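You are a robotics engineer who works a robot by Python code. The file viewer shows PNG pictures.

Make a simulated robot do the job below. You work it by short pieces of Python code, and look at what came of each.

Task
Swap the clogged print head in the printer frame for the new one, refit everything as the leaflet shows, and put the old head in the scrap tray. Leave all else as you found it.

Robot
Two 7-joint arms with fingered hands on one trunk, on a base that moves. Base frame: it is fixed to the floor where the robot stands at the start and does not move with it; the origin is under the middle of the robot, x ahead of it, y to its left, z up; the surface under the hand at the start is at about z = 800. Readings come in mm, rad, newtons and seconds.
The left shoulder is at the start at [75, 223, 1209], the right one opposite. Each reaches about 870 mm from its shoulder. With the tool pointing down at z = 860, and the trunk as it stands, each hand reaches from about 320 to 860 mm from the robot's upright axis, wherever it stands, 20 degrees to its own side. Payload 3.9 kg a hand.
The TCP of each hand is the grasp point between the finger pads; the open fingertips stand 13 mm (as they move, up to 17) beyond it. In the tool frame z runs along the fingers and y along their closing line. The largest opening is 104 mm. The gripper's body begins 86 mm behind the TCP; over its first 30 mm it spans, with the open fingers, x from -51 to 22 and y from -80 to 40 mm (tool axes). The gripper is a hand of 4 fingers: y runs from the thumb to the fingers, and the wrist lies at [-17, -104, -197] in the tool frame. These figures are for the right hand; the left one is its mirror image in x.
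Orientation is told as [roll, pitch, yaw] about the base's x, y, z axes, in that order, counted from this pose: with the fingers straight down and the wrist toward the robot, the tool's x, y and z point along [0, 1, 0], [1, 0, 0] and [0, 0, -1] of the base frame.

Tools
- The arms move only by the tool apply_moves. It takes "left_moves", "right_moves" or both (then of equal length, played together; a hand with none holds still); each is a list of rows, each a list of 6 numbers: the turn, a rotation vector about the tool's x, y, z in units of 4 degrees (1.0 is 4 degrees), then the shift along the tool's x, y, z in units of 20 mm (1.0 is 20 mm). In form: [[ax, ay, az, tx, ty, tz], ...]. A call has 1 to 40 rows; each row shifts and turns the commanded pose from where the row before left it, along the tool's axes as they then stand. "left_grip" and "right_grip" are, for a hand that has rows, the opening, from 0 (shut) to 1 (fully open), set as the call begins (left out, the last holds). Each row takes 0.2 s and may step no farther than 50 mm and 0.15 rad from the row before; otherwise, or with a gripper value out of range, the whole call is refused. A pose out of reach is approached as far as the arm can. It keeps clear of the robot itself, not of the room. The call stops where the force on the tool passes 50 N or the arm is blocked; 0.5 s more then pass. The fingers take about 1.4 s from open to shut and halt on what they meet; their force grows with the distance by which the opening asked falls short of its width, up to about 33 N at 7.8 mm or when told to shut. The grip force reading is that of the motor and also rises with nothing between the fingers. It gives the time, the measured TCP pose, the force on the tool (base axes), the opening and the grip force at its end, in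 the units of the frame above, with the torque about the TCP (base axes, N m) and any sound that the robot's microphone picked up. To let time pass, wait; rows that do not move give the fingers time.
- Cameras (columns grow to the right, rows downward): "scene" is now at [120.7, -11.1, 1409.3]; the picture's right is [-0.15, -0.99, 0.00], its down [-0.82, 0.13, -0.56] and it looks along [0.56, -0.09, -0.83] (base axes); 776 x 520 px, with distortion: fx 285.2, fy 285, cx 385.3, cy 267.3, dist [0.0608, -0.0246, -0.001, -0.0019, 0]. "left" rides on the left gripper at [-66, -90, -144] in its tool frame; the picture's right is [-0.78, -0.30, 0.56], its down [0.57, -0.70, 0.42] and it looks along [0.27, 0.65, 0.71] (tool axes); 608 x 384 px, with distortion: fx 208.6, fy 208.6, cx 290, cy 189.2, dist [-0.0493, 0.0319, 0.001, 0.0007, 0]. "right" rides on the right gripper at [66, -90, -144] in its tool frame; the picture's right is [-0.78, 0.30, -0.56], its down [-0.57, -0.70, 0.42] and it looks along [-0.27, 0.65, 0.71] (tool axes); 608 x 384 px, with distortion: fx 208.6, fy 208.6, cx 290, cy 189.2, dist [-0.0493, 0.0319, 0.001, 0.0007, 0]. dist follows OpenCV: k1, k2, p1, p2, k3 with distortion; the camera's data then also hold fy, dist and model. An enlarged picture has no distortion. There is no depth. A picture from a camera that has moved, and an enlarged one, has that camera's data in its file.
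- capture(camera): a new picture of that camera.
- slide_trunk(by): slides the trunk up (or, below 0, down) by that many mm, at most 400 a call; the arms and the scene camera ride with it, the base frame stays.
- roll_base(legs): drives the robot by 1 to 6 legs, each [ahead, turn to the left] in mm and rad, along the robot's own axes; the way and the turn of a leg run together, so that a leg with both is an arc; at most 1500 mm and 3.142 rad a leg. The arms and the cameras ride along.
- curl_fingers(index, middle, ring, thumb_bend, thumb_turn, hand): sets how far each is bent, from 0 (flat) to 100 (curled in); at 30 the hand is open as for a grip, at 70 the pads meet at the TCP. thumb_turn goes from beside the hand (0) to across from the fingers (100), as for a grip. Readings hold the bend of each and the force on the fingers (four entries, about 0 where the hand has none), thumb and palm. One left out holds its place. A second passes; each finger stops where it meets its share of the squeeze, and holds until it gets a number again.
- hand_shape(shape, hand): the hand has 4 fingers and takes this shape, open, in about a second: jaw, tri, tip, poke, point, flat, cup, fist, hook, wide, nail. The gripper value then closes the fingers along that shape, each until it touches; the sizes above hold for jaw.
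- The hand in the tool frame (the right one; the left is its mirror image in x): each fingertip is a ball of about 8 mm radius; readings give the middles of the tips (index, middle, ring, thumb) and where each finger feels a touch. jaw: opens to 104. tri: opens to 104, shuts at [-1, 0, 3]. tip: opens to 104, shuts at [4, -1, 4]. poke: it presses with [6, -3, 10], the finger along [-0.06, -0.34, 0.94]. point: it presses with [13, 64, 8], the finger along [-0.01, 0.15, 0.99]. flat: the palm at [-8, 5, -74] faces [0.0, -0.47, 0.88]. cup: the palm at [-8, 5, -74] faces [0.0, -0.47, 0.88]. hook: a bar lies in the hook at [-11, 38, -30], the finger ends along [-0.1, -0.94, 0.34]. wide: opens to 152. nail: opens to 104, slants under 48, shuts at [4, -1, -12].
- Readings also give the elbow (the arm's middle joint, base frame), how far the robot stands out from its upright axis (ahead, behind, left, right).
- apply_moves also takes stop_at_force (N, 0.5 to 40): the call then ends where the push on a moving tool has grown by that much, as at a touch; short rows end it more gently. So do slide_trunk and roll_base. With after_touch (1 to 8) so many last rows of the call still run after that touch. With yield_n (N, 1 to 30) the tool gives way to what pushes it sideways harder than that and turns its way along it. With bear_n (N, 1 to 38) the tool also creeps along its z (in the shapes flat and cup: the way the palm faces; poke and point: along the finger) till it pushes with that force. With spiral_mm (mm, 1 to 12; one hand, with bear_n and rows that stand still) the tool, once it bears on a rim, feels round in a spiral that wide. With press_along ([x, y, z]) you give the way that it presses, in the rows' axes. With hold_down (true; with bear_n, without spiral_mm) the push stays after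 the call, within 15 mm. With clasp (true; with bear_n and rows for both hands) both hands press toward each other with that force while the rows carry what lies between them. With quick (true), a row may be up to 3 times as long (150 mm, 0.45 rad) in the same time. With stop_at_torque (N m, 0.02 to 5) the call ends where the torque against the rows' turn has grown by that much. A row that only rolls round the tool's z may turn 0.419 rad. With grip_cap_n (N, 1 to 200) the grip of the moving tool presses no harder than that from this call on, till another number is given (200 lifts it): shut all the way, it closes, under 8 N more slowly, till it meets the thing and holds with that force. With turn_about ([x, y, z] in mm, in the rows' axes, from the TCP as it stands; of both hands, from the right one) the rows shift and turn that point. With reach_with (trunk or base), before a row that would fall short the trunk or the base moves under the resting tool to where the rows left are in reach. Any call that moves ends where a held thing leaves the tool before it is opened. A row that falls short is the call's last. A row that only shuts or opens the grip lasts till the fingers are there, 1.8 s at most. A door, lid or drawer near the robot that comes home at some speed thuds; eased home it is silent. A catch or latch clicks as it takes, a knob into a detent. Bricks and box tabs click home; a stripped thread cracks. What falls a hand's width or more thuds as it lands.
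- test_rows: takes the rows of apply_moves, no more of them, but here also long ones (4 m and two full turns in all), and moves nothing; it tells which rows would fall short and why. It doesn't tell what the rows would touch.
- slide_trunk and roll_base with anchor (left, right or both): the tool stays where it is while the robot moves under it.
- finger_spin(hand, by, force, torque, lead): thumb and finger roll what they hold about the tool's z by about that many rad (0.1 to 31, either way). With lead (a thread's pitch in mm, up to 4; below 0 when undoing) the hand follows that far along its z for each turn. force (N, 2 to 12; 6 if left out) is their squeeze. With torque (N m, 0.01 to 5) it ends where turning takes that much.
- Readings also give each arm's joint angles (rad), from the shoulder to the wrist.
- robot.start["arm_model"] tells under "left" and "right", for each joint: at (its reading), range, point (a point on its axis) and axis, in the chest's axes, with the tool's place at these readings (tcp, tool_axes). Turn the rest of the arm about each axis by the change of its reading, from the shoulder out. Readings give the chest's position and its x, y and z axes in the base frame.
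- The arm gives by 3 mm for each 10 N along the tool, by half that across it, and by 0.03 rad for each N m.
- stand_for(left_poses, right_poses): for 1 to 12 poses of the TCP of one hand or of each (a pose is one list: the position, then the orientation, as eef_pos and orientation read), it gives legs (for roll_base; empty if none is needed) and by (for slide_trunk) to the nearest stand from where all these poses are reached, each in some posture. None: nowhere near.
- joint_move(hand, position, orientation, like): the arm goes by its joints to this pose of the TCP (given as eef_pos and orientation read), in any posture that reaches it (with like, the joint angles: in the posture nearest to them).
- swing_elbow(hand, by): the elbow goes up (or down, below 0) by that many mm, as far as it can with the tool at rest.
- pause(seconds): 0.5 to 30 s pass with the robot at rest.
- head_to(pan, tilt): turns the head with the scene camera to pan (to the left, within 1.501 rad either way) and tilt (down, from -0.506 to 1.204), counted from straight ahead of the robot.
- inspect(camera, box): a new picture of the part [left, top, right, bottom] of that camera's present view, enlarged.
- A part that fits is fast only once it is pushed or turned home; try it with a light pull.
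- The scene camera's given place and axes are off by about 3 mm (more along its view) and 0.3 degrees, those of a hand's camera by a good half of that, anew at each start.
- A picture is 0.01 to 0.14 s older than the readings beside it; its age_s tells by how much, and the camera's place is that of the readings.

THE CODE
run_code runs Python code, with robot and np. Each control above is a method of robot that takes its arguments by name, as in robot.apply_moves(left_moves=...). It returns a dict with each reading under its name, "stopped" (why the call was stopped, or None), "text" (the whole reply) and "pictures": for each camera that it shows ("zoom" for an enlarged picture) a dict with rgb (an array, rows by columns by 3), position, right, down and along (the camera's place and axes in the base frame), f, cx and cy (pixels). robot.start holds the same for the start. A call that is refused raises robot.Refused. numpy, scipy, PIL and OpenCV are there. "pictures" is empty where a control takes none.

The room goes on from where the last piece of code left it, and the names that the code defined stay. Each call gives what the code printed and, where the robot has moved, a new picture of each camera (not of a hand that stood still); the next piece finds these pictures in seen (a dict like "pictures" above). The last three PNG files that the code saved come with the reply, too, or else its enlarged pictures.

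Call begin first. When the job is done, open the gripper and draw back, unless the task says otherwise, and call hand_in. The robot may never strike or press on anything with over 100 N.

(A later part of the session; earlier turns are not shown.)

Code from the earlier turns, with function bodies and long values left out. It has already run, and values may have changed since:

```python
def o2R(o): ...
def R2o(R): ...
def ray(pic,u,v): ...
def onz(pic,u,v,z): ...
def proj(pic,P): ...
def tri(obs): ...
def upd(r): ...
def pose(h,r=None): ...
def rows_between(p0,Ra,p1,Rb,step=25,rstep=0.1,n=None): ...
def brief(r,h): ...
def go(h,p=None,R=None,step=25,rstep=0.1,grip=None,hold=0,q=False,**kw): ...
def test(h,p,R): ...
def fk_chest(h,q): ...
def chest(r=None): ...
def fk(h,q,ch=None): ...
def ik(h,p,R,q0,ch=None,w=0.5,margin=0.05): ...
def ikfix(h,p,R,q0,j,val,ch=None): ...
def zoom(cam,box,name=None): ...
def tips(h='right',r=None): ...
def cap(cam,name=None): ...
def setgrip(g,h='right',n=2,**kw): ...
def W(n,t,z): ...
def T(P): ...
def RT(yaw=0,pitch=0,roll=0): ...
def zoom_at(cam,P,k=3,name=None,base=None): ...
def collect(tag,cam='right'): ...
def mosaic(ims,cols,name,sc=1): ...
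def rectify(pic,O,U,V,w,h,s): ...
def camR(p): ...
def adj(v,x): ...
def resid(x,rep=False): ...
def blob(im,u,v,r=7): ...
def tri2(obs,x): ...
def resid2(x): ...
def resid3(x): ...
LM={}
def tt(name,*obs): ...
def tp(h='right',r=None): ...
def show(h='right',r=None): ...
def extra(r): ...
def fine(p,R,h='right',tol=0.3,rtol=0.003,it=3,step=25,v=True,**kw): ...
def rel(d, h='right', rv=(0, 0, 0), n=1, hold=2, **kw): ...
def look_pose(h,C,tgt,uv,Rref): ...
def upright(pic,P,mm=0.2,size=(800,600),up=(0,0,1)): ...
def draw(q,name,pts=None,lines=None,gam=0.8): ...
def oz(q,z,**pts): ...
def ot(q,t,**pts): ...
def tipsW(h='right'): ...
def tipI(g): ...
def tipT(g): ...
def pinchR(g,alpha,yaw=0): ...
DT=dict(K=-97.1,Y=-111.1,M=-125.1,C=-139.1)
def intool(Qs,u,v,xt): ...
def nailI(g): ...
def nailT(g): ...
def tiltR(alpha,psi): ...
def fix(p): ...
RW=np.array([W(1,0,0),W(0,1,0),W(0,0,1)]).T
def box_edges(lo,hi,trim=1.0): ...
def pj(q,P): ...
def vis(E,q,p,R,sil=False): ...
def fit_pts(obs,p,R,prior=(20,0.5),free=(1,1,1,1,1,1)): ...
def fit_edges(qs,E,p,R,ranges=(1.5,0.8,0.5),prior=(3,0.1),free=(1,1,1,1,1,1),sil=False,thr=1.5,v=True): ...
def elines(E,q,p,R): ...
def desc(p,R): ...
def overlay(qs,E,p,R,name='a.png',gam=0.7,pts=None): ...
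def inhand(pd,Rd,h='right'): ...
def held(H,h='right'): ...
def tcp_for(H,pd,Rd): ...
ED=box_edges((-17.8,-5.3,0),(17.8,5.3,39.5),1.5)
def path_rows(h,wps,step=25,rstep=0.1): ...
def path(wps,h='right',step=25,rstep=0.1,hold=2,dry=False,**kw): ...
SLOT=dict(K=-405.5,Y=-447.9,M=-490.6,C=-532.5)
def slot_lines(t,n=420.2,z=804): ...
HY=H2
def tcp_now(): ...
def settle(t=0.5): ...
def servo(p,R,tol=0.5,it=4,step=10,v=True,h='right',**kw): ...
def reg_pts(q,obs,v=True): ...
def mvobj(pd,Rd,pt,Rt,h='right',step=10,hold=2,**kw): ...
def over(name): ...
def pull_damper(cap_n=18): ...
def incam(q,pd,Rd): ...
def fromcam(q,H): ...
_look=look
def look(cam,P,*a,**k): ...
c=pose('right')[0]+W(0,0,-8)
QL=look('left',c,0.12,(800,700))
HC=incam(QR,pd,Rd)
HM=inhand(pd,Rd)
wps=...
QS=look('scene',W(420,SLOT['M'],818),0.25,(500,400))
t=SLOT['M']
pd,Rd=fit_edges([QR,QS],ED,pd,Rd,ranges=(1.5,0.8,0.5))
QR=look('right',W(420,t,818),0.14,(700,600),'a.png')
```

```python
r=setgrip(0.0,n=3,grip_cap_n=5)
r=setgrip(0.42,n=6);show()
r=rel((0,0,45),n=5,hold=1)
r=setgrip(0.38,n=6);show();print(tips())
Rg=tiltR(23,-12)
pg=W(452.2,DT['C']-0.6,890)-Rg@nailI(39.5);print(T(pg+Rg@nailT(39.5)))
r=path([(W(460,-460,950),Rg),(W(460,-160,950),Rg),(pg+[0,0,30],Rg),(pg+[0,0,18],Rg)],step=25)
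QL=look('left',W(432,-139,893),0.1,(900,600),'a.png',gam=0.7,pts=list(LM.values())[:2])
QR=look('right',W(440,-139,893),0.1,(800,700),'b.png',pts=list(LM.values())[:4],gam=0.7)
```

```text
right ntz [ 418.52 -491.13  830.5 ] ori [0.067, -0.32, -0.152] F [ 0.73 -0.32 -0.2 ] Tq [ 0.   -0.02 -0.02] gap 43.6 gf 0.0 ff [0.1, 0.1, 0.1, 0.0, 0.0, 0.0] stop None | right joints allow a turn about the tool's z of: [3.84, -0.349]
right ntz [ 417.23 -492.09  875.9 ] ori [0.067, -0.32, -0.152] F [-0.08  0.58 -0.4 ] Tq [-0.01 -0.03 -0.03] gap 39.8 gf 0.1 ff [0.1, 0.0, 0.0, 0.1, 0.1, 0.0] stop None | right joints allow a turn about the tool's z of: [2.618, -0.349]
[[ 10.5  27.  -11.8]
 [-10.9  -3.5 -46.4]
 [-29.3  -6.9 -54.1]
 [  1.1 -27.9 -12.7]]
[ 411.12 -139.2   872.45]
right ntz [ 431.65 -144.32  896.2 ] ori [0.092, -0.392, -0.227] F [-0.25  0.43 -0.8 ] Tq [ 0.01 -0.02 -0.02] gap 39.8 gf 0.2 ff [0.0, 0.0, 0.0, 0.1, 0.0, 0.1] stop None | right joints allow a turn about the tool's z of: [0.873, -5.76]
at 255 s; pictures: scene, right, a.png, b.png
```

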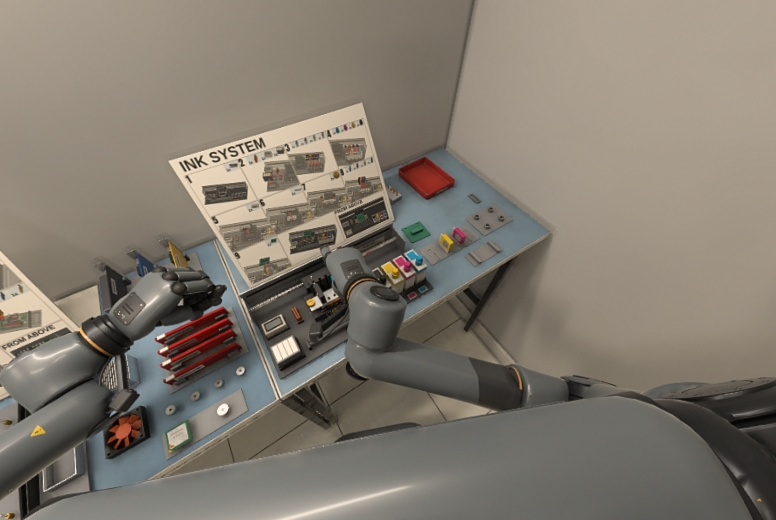

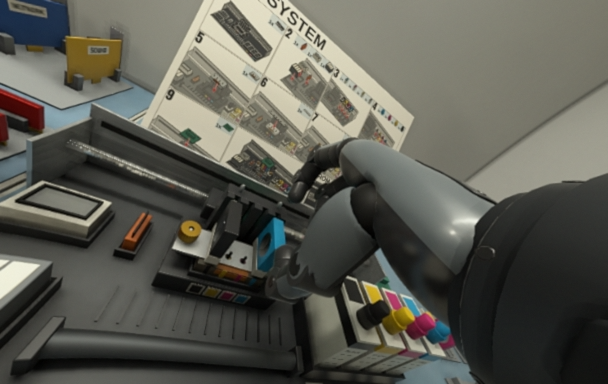

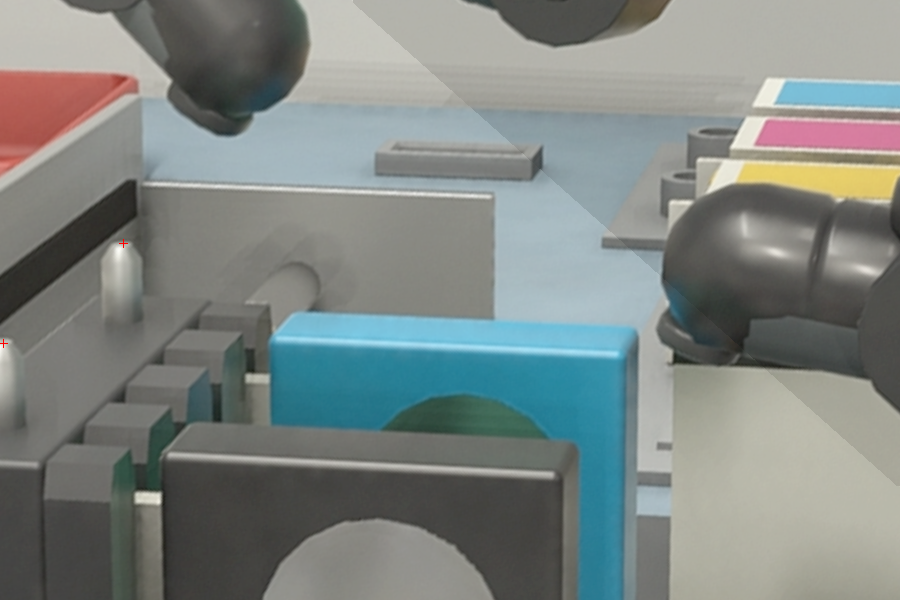

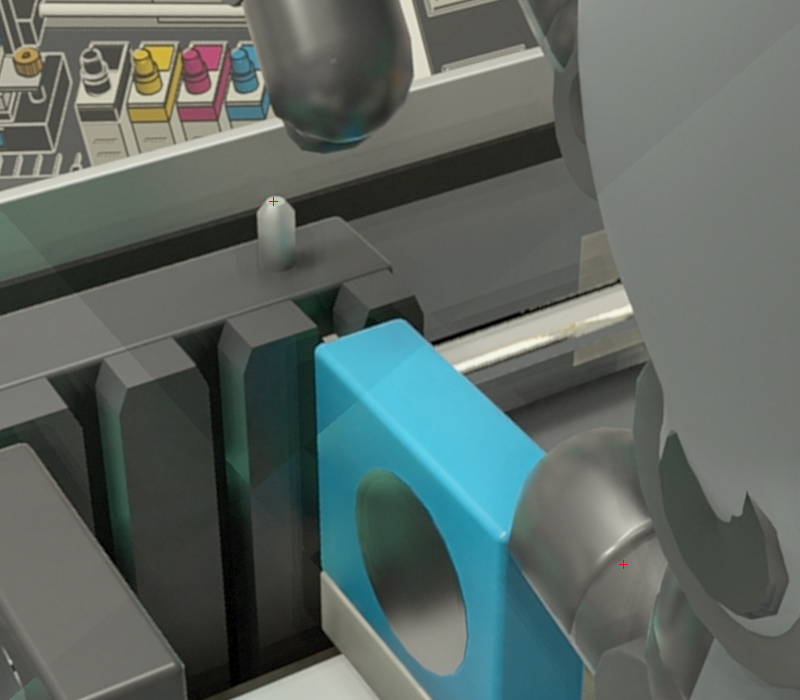

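```python
r=rel((0,0,-14),n=7,hold=0,stop_at_force=3);show()
if not r['stopped']: r=rel((0,0,-9),n=9,hold=0,stop_at_force=3);show()
r=setgrip(0.0,n=8,grip_cap_n=8);show();print(tips(),T(tipsW()[[0,3]]))
QL=look('left',W(437,-139,890),0.08,(900,600),'a.png',gam=0.7)
QR=look('right',W(440,-139,890),0.1,(800,700),'b.png',gam=0.7)
```

```text
right ntz [ 433.45 -144.45  882.  ] ori [0.092, -0.392, -0.227] F [-0.09  0.04  0.9 ] Tq [-0.01 -0.02 -0.02] gap 39.8 gf 0.1 ff [0.0, 0.0, 0.0, 0.0, 0.1, 0.0] stop None | right joints allow a turn about the tool's z of: [0.873, -1.745]
right ntz [ 433.65 -143.23  876.9 ] ori [0.093, -0.395, -0.227] F [ 0.38 -0.38  2.3 ] Tq [ 0.01 -0.05 -0.03] gap 39.2 gf 0.1 ff [2.3, 0.0, 0.0, 0.0, 0.0, 0.1] stop stopped in row 9 (right hand): the force on the tool changed by as much as was asked; the commanded pose now lies on the row's line, as far along as the tool got | right joints allow a turn about the tool's z of: [0.873, -1.745] / stopped in row 9 (right hand): the force on the tool changed by as much as was asked; the commanded pose now lies on the row's line, as far along as the tool got
right ntz [ 433.73 -143.04  876.8 ] ori [0.091, -0.392, -0.225] F [0.66 0.26 3.1 ] Tq [0.02 0.01 0.04] gap 33.3 gf 8.2 ff [7.9, 0.0, 0.1, 0.0, 5.9, 0.1] stop None | right joints allow a turn about the tool's z of: [0.873, -1.745]
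[[  8.8  24.2 -11.5]
 [-10.7  -1.6 -56.8]
 [-30.2  -5.2 -64.5]
 [  0.8 -26.4 -13.3]] [[ 452.69 -139.46  897.37]
 [ 404.89 -136.87  879.02]]
at 262 s; pictures: scene, right, a.png, b.png
```

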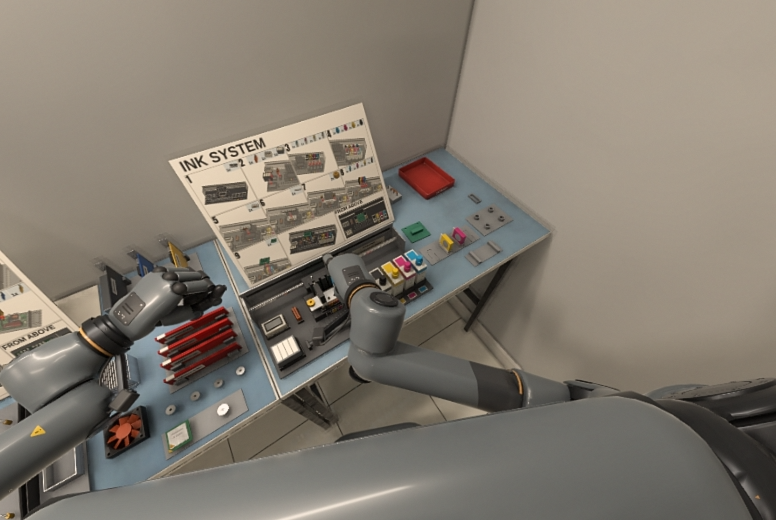

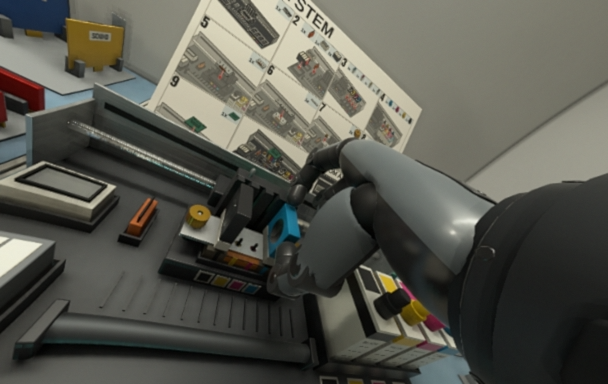

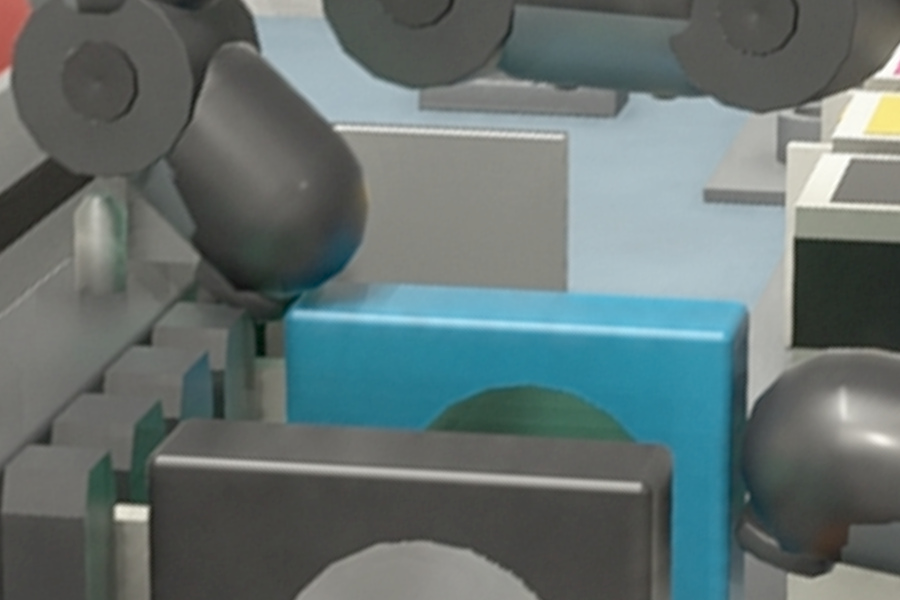

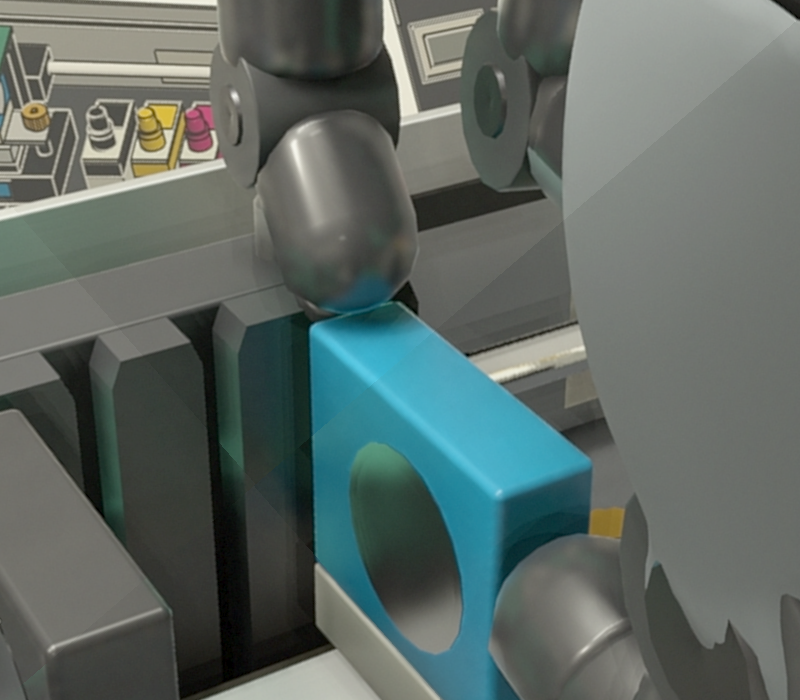

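```python
p_,R_=pose('right');H0=inhand(W(431.3,DT['C'],848.5),RW)
pull_damper()
c=pose('right')[0]+W(0,0,-8)
QL=look('left',c,0.12,(800,700));QR=look('right',c,0.14,(800,700))
pd,Rd=held(H0);pd,Rd=fit_edges([QL,QR],ED,pd,Rd,ranges=(4,2.5,1.5,0.8,0.5));print(desc(pd,Rd))
overlay([QL,QR],ED,pd,Rd,pts=list(LM.values())[:2])
```

```text
right ntz [ 433.77 -142.95  877.1 ] ori [0.091, -0.392, -0.225] F [ 0.09 -0.04  2.5 ] Tq [-0.01  0.04  0.04] gap 32.6 gf 18.4 ff [16.3, 0.0, 0.0, 0.1, 13.5, 0.0] stop None | right joints allow a turn about the tool's z of: [0.873, -1.745]
right ntz [ 432.91 -144.43  877.2 ] ori [0.093, -0.392, -0.227] F [ 1.9   1.36 -1.3 ] Tq [-0.    0.07  0.01] gap 31.9 gf 17.8 ff [15.5, 0.0, 0.1, 0.0, 12.0, 0.0] stop None | right joints allow a turn about the tool's z of: [0.873, -1.745]
right ntz [ 433.13 -144.42  877.6 ] ori [0.091, -0.39, -0.227] F [-0.54  0.02 -4.3 ] Tq [0.   0.08 0.03] gap 31.0 gf 18.0 ff [15.0, 0.0, 0.1, 0.1, 14.1, 0.1] stop None | right joints allow a turn about the tool's z of: [0.873, -1.745]
right ntz [ 432.07 -143.85  882.  ] ori [0.092, -0.394, -0.225] F [-2.23  0.64 -1.1 ] Tq [0.05 0.07 0.06] gap 29.3 gf 17.9 ff [16.8, 0.0, 0.0, 0.0, 16.6, 0.1] stop None | right joints allow a turn about the tool's z of: [0.873, -1.745] / heard: pop
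right ntz [ 433.5  -143.82  893.9 ] ori [0.092, -0.394, -0.226] F [ 0.34  0.29 -0.5 ] Tq [ 0.04 -0.02  0.05] gap 28.6 gf 18.9 ff [16.4, 0.0, 0.1, 0.0, 14.9, 0.1] stop None | right joints allow a turn about the tool's z of: [0.873, -5.76]
edge fit n 297 median mm 0.119
ntz [ 432.81 -140.3   863.82] rot(deg) [-0.95 -2.88 -1.93]
at 266 s; pictures: scene, right, a.png
```

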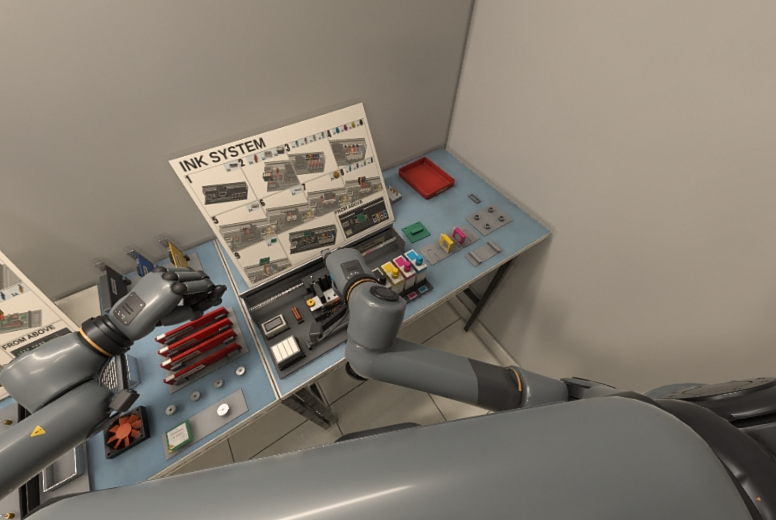

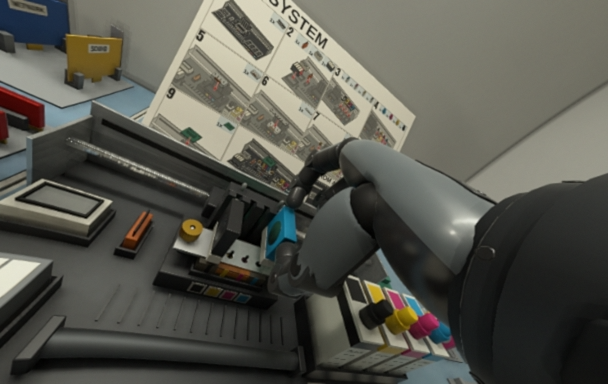

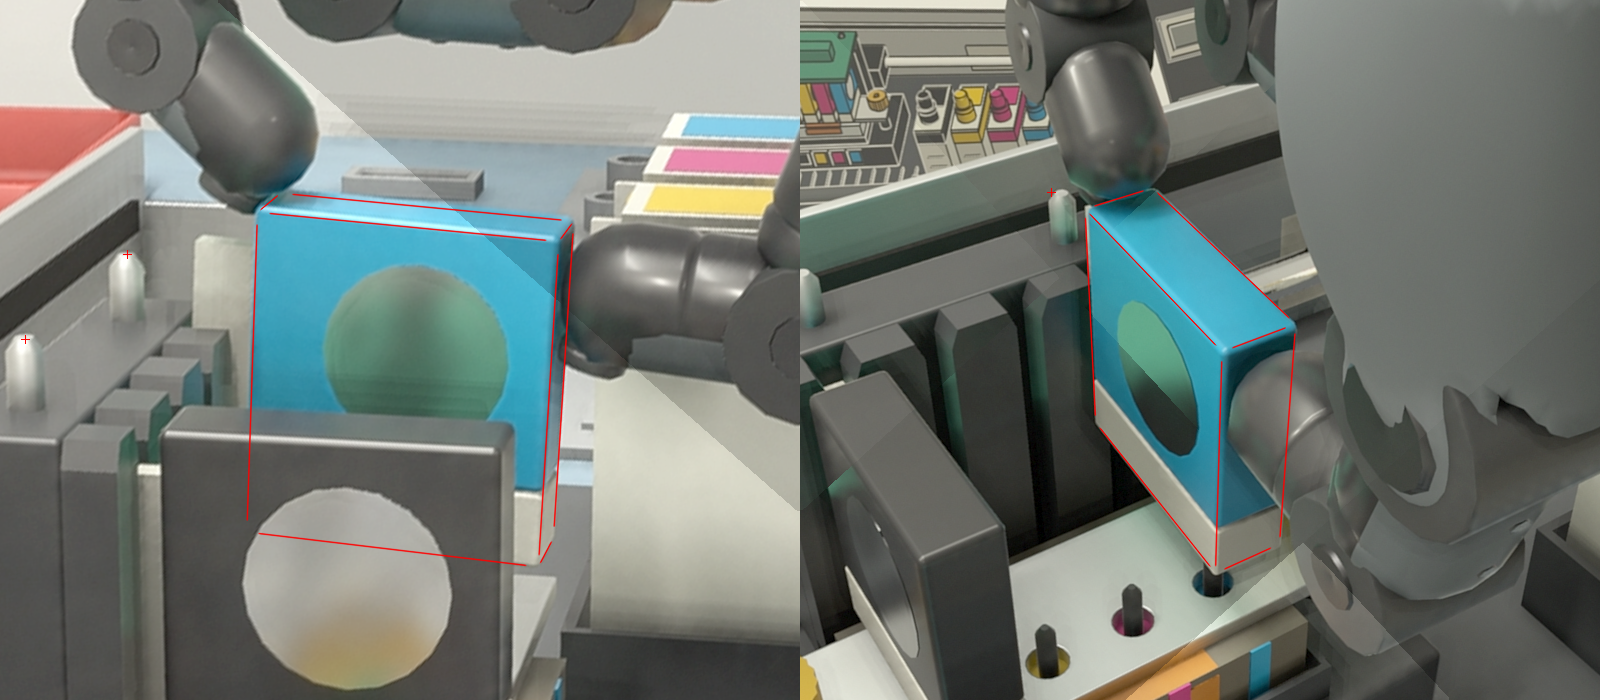

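```python
r=setgrip(0.0,n=2,grip_cap_n=13);show()
r=rel((-1,0,38),n=10,hold=2,stop_at_force=6);show()
HC=incam(QR,pd,Rd)
c=pose('right')[0]+W(0,0,-8)
QL=look('left',c,0.12,(800,700));QR=look('right',c,0.14,(800,700))
pd,Rd=fromcam(QR,HC);pd,Rd=fit_edges([QL,QR],ED,pd,Rd,ranges=(2.5,1.5,0.8,0.5));print(desc(pd,Rd))
overlay([QL,QR],ED,pd,Rd,pts=list(LM.values())[:2])
```

```text
right ntz [ 433.41 -143.78  893.8 ] ori [0.09, -0.394, -0.226] F [ 0.    0.76 -0.6 ] Tq [-0.01  0.03 -0.01] gap 28.6 gf 13.6 ff [15.2, 0.0, 0.0, 0.0, 13.4, 0.1] stop None | right joints allow a turn about the tool's z of: [0.873, -5.76]
right ntz [ 432.12 -143.98  931.1 ] ori [0.09, -0.394, -0.226] F [-0.05  0.13 -0.2 ] Tq [ 0.04 -0.01  0.02] gap 28.6 gf 13.1 ff [13.3, 0.0, 0.0, 0.0, 11.6, 0.1] stop None | right joints allow a turn about the tool's z of: [0.873, -5.585]
edge fit n 409 median mm 0.1
ntz [ 432.53 -140.09  902.9 ] rot(deg) [-1.44 -2.96 -2.75]
at 270 s; pictures: scene, right, a.png
```

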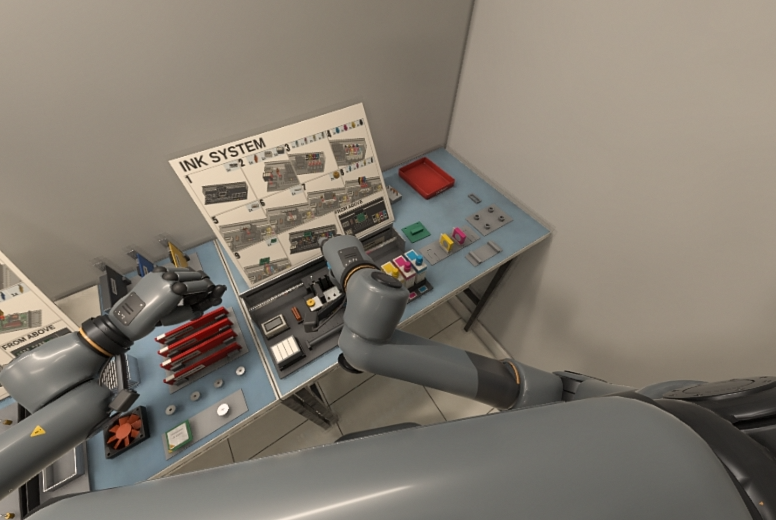

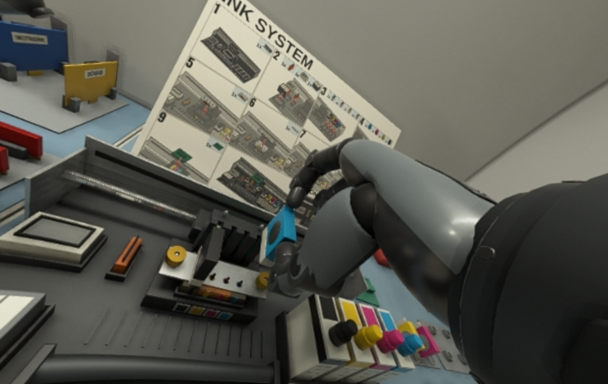

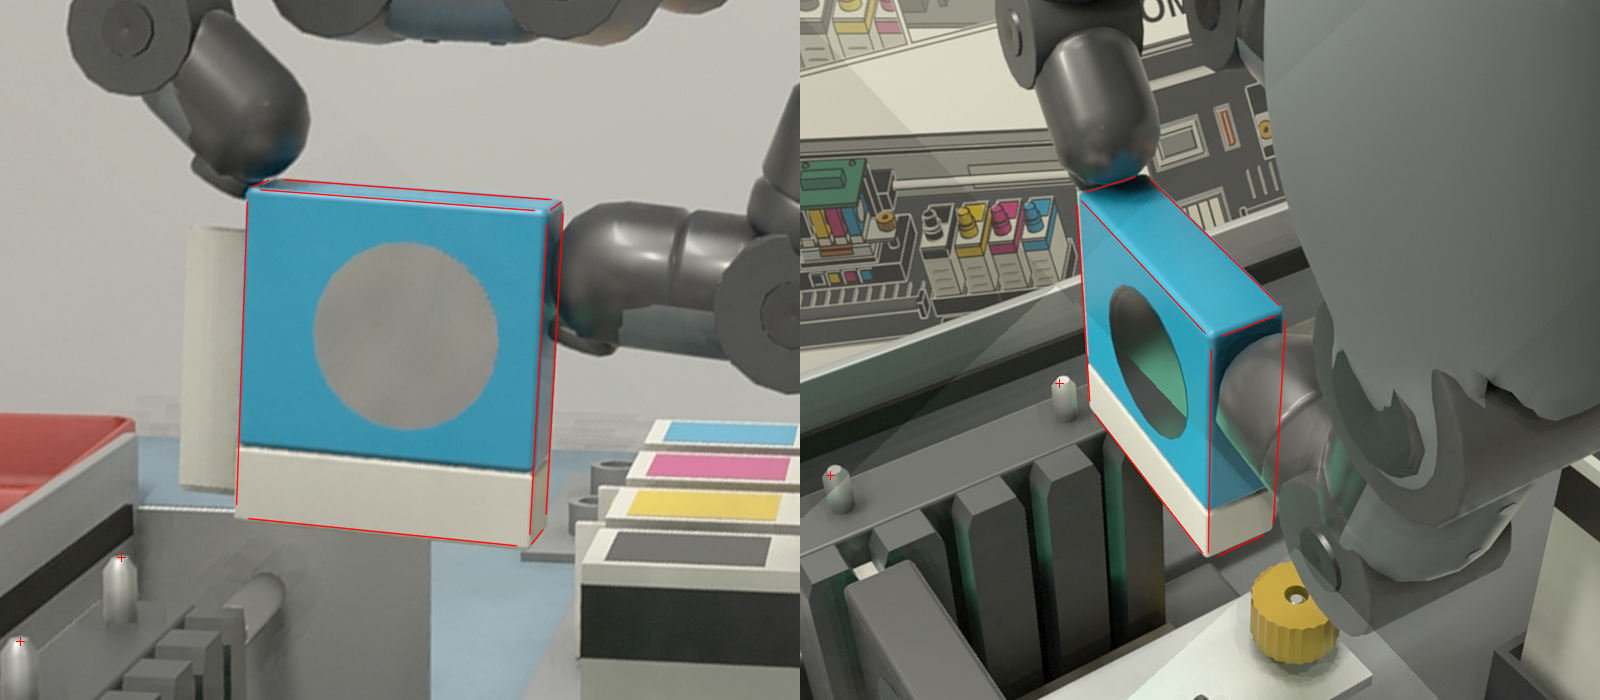

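```python
reg_pts(QL,[(LM['pinL'],(19,639)),(LM['pinR'],(120,557))]);reg_pts(QR,[(LM['pinL'],(35,468)),(LM['pinR'],(263,379))])
pd,Rd=fit_edges([QL,QR],ED,pd,Rd,ranges=(1.5,0.8,0.5));print(desc(pd,Rd))
HC=incam(QR,pd,Rd);HM=inhand(pd,Rd);t=SLOT['C']
wps=[tcp_for(HM,W(465,-150,925),RW),tcp_for(HM,W(465,-500,925),RW),tcp_for(HM,W(420.2,t,870),RW),tcp_for(HM,W(420.2,t,811),RW)]
r=path(wps,step=22,hold=3);print(T(r['right_elbow']))
QR=look('right',W(420,t,818),0.12,(800,700));QS=look('scene',W(420,t,818),0.25,(500,400))
pd,Rd=fromcam(QR,HC);print(desc(pd,Rd));overlay([QR,QS],ED,pd,Rd,pts=[W(398.6,t+8.75,804),W(441.8,t+8.75,804)])
```

```text
reg left [-0.14  0.13 -0.06] res [-0.01  0.1   0.01 -0.1 ]
reg right [-0.66  1.06 -0.19] res [-0.03  0.16  0.02 -0.15]
edge fit n 391 median mm 0.112
ntz [ 432.19 -139.11  902.92] rot(deg) [-1.71 -3.03 -2.99]
right ntz [ 421.27 -535.72  838.7 ] ori [0.106, -0.334, -0.184] F [-0.2  0.3  0.3] Tq [0.   0.01 0.02] gap 28.8 gf 12.6 ff [12.8, 0.0, 0.1, 0.2, 11.4, 0.0] stop None | right joints allow a turn about the tool's z of: [3.665, -0.175]
[ -82.44 -453.09 1024.  ]
ntz [ 420.21 -531.56  812.66] rot(deg) [-0.23 -0.1  -0.09]
at 275 s; pictures: scene, right, a.png
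```

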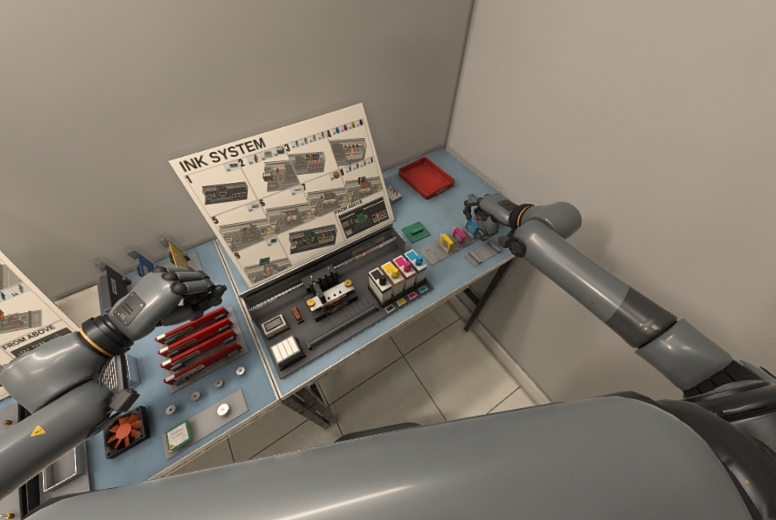

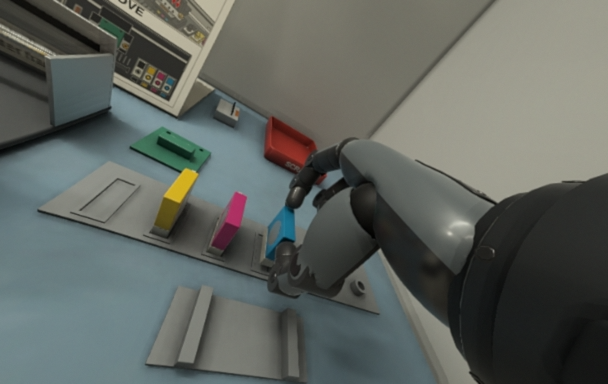

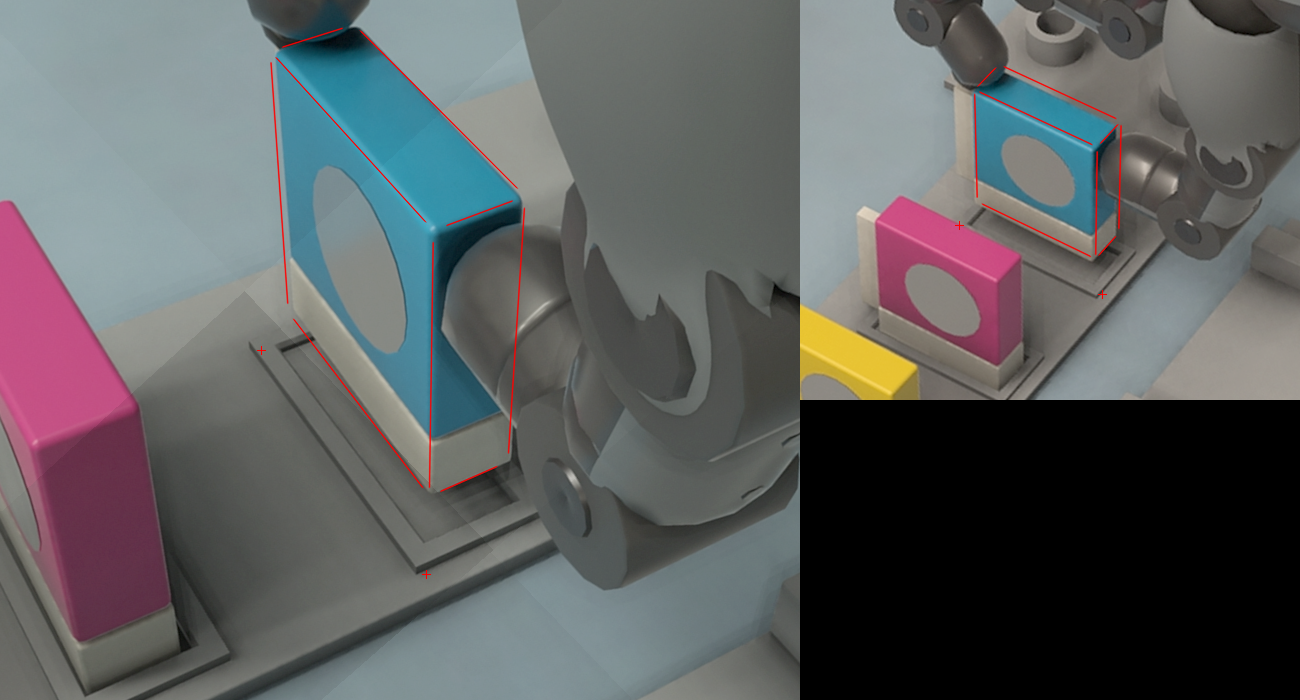

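```python
reg_pts(QR,[(W(398.6,t+8.75,804),(417,568)),(W(441.8,t+8.75,804),(250,341))]);reg_pts(QS,[(W(398.6,t+8.75,804),(299,294))])
pd,Rd=fromcam(QR,HC);pd,Rd=fit_edges([QR,QS],ED,pd,Rd,ranges=(1.5,0.8,0.5));print(desc(pd,Rd))
r=mvobj(pd,Rd,W(420.2,t,807),RW);show()
r=rel((0,0,-8),n=16,hold=0,stop_at_force=2.5);show()
QR=look('right',W(420,t,818),0.14,(700,600),'a.png')
```

```text
reg right [-0.42 -1.13 -1.59] res [-0.11 -0.1   0.14  0.12]
reg scene [-0.71 -0.41 -0.03] res [0.02 0.  ]
edge fit n 320 median mm 0.108
ntz [ 422.01 -534.41  808.22] rot(deg) [ 0.23 -0.14 -0.75]
right ntz [ 418.78 -534.42  839.  ] ori [0.105, -0.335, -0.166] F [-0.41 -0.69 -0.5 ] Tq [-0.01 -0.05 -0.02] gap 28.8 gf 12.8 ff [12.7, 0.0, 0.0, 0.0, 11.3, 0.0] stop None | right joints allow a turn about the tool's z of: [3.665, -0.175]
right ntz [ 419.34 -535.65  833.3 ] ori [0.105, -0.335, -0.166] F [ 0.15 -1.16  0.  ] Tq [0.02 0.02 0.01] gap 29.2 gf 12.6 ff [13.3, 0.1, 0.0, 0.0, 11.8, 0.1] stop stopped in row 13 (right hand): the force on the tool changed by as much as was asked; the commanded pose now lies on the row's line, as far along as the tool got | right joints allow a turn about the tool's z of: [3.665, -0.175] / stopped in row 13 (right hand): the force on the tool changed by as much as was asked; the commanded pose now lies on the row's line, as far along as the tool got
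at 279 s; pictures: scene, right, a.png
```

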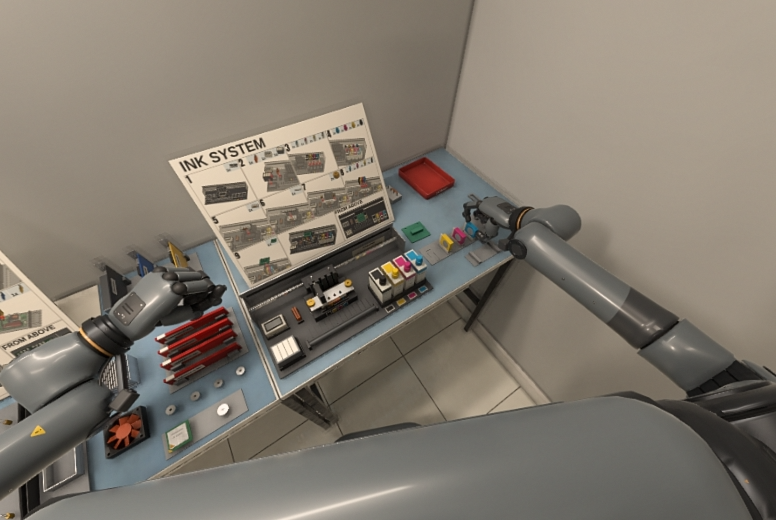

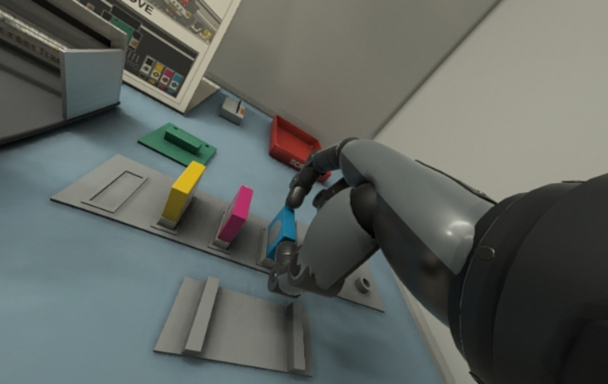

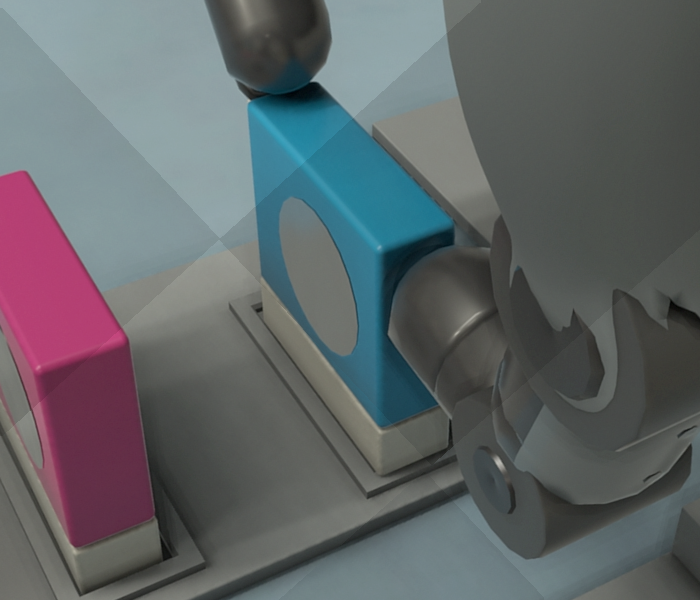

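```python
r=setgrip(0.0,n=3,grip_cap_n=5)
r=setgrip(0.42,n=6);show()
r=rel((0,0,45),n=5,hold=1)
r=setgrip(0.38,n=6)
Rg=tiltR(21.5,-9)
pg=W(452.2,DT['K']+0.8,890)-Rg@nailI(39.5);print(T(pg+Rg@nailT(39.5)))
r=path([(W(460,-490,950),Rg),(W(460,-130,950),Rg),(pg+[0,0,30],Rg),(pg+[0,0,18],Rg)],step=25)
QL=look('left',W(432,-97,893),0.1,(900,600),'a.png',gam=0.7,pts=list(LM.values())[:2])
QR=look('right',W(440,-97,893),0.1,(800,700),'b.png',pts=list(LM.values())[:4],gam=0.7)
```

```text
right ntz [ 419.62 -535.77  833.1 ] ori [0.105, -0.335, -0.166] F [ 0.08  0.18 -0.5 ] Tq [-0.01  0.01 -0.03] gap 44.1 gf 0.0 ff [0.1, 0.0, 0.0, 0.0, 0.1, 0.1] stop None | right joints allow a turn about the tool's z of: [3.665, -0.175]
[410.71 -98.14 873.55]
right ntz [ 432.77 -104.36  894.4 ] ori [0.062, -0.369, -0.176] F [0.   0.76 0.1 ] Tq [ 0.03 -0.   -0.02] gap 39.4 gf 0.1 ff [0.1, 0.0, 0.0, 0.1, 0.0, 0.1] stop None | right joints allow a turn about the tool's z of: [0.698, -5.411]
at 290 s; pictures: scene, right, a.png, b.png
```

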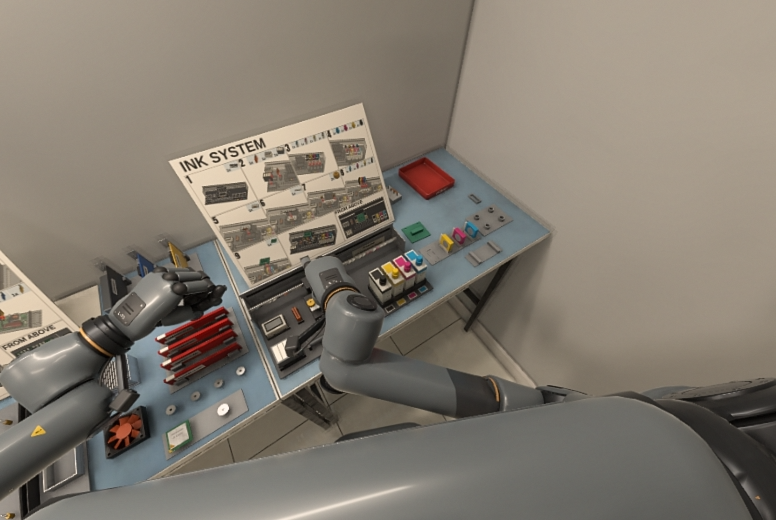

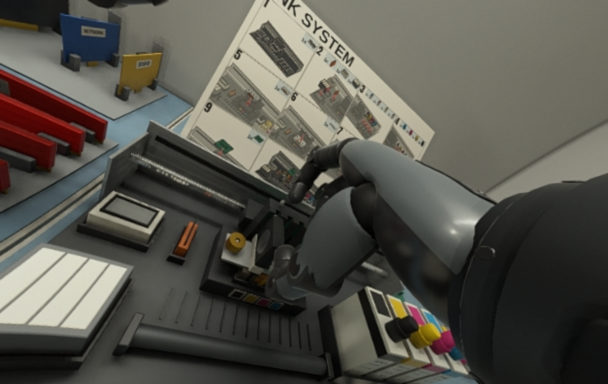

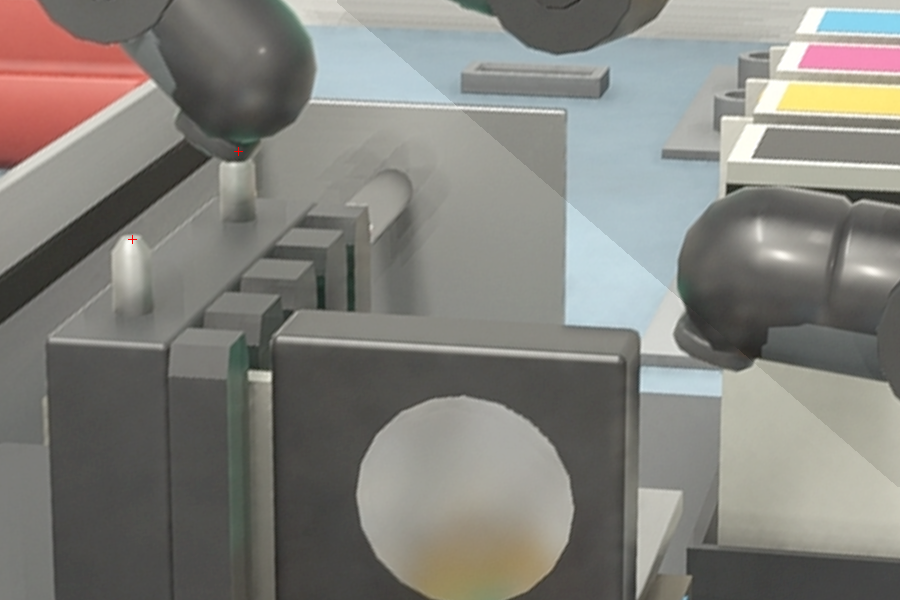

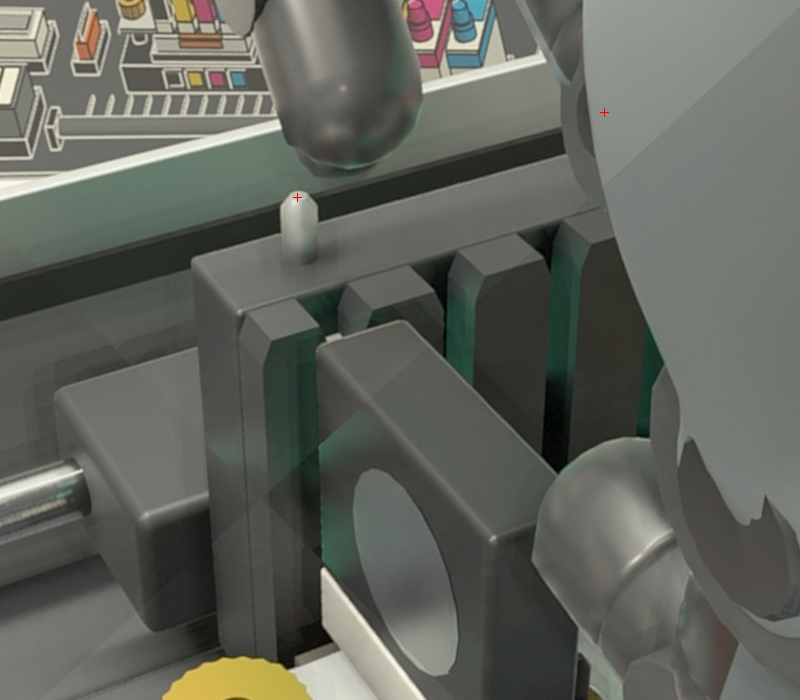

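```python
r=rel((0.3,2.0,-10),n=5,hold=0,stop_at_force=3);show()
if not r['stopped']: r=rel((0,0,-11),n=11,hold=0,stop_at_force=3);show()
r=setgrip(0.0,n=8,grip_cap_n=8);show();print(tips(),T(tipsW()[[0,3]]))
QL=look('left',W(437,-97,890),0.08,(900,600),'a.png',gam=0.7)
QR=look('right',W(440,-97,890),0.1,(800,700),'b.png',gam=0.7)
```

```text
right ntz [ 432.78 -102.07  885.3 ] ori [0.062, -0.369, -0.176] F [0.69 0.57 0.2 ] Tq [0.   0.   0.01] gap 39.4 gf 0.0 ff [0.0, 0.0, 0.0, 0.0, 0.0, 0.0] stop None | right joints allow a turn about the tool's z of: [0.698, -5.411]
right ntz [ 433.26 -101.73  876.2 ] ori [0.065, -0.372, -0.173] F [-0.03 -0.31  2.4 ] Tq [ 0.04 -0.06  0.01] gap 41.1 gf 0.1 ff [2.2, 0.0, 0.0, 0.0, 0.1, 0.1] stop None | right joints allow a turn about the tool's z of: [0.698, -5.411]
right ntz [ 433.43 -101.59  876.5 ] ori [0.066, -0.37, -0.174] F [1.58 0.62 3.2 ] Tq [ 0.04 -0.01 -0.01] gap 33.6 gf 7.5 ff [8.5, 0.0, 0.1, 0.0, 4.9, 0.0] stop None | right joints allow a turn about the tool's z of: [0.698, -5.411]
[[  8.4  23.9 -11.9]
 [-11.2  -2.2 -57.4]
 [-29.5  -5.  -64.5]
 [ -0.1 -25.  -13.4]] [[452.26 -97.19 896.73]
 [405.54 -97.68 879.92]]
at 297 s; pictures: scene, right, a.png, b.png
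```

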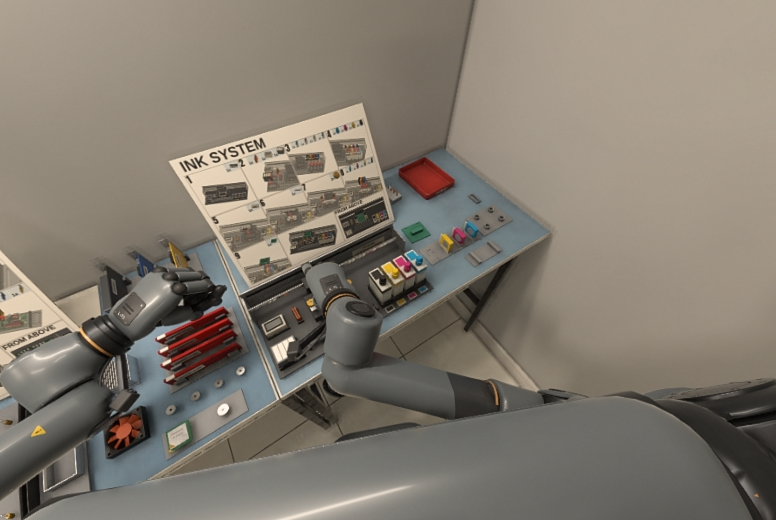

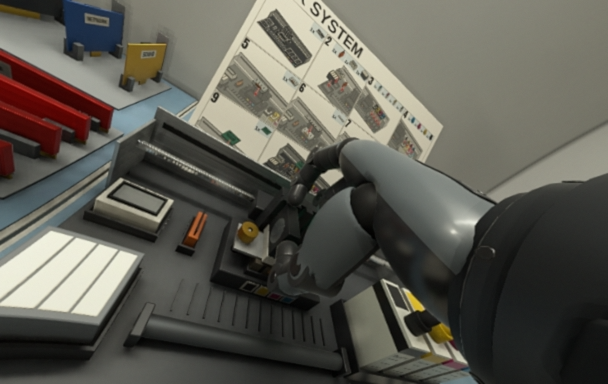

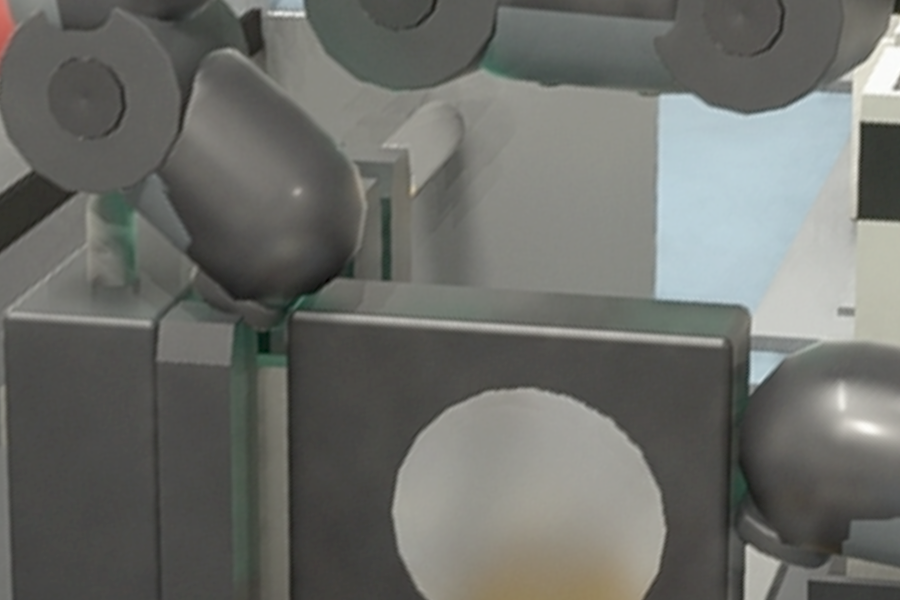

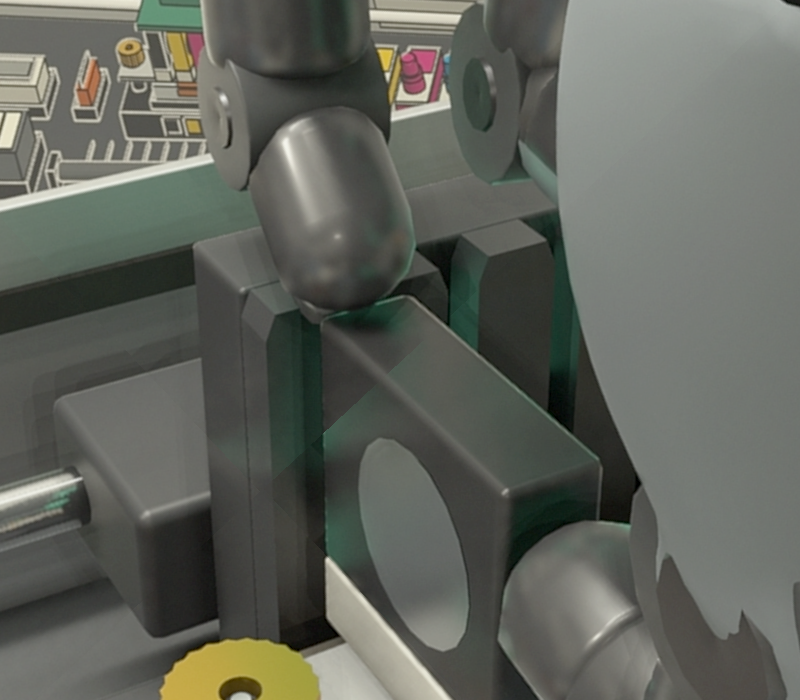

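```python
H0=inhand(W(431.3,DT['K'],848.5),RW)
pull_damper(16)
c=pose('right')[0]+W(0,0,-8)
QL=look('left',c,0.12,(800,700));QR=look('right',c,0.14,(800,700))
pd,Rd=held(H0);pd,Rd=fit_edges([QL,QR],ED,pd,Rd,ranges=(4,2.5,1.5,0.8,0.5));print(desc(pd,Rd))
overlay([QL,QR],ED,pd,Rd,pts=list(LM.values())[:2])
```

```text
right ntz [ 433.24 -101.51  876.7 ] ori [0.066, -0.37, -0.174] F [1.33 1.06 3.3 ] Tq [0.03 0.09 0.  ] gap 33.4 gf 15.8 ff [15.4, 0.0, 0.0, 0.1, 12.0, 0.0] stop None | right joints allow a turn about the tool's z of: [0.698, -5.411]
right ntz [ 432.8  -100.77  876.7 ] ori [0.066, -0.368, -0.174] F [2.07 0.74 0.8 ] Tq [-0.02  0.04 -0.04] gap 33.2 gf 16.0 ff [14.8, 0.0, 0.0, 0.1, 11.0, 0.0] stop None | right joints allow a turn about the tool's z of: [0.698, -5.411]
right ntz [ 433.03 -100.76  877.1 ] ori [0.061, -0.367, -0.176] F [-0.27  0.88 -2.6 ] Tq [ 0.02  0.05 -0.01] gap 32.2 gf 16.0 ff [13.8, 0.1, 0.0, 0.1, 12.4, 0.0] stop None | right joints allow a turn about the tool's z of: [0.698, -5.411]
right ntz [ 433.4 -101.9  876.2] ori [0.061, -0.366, -0.177] F [-1.2   0.74 -6.  ] Tq [0.   0.11 0.02] gap 31.3 gf 16.4 ff [12.7, 0.0, 0.0, 0.0, 12.9, 0.0] stop None | right joints allow a turn about the tool's z of: [0.698, -5.411]
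right ntz [ 432.02 -100.32  882.7 ] ori [0.064, -0.369, -0.174] F [-1.26  1.86  0.9 ] Tq [ 0.02 -0.01  0.02] gap 31.3 gf 15.9 ff [14.4, 0.1, 0.0, 0.0, 12.6, 0.0] stop None | right joints allow a turn about the tool's z of: [0.698, -5.411] / heard: pop
right ntz [ 432.16 -101.25  894.4 ] ori [0.064, -0.369, -0.174] F [-0.53 -0.21 -0.3 ] Tq [-0.   -0.03  0.02] gap 31.1 gf 15.5 ff [14.4, 0.1, 0.0, 0.1, 13.2, 0.1] stop None | right joints allow a turn about the tool's z of: [0.698, -5.411]
right ntz [ 431.88 -101.13  930.4 ] ori [0.064, -0.369, -0.173] F [ 0.14 -0.17 -0.1 ] Tq [-0.02  0.03  0.02] gap 31.1 gf 16.2 ff [14.6, 0.0, 0.1, 0.0, 12.9, 0.0] stop None | right joints allow a turn about the tool's z of: [0.698, -5.236]
edge fit n 356 median mm 0.122
ntz [432.09 -98.61 902.13] rot(deg) [-0.37 -2.98 -1.37]
at 305 s; pictures: scene, right, a.png
```

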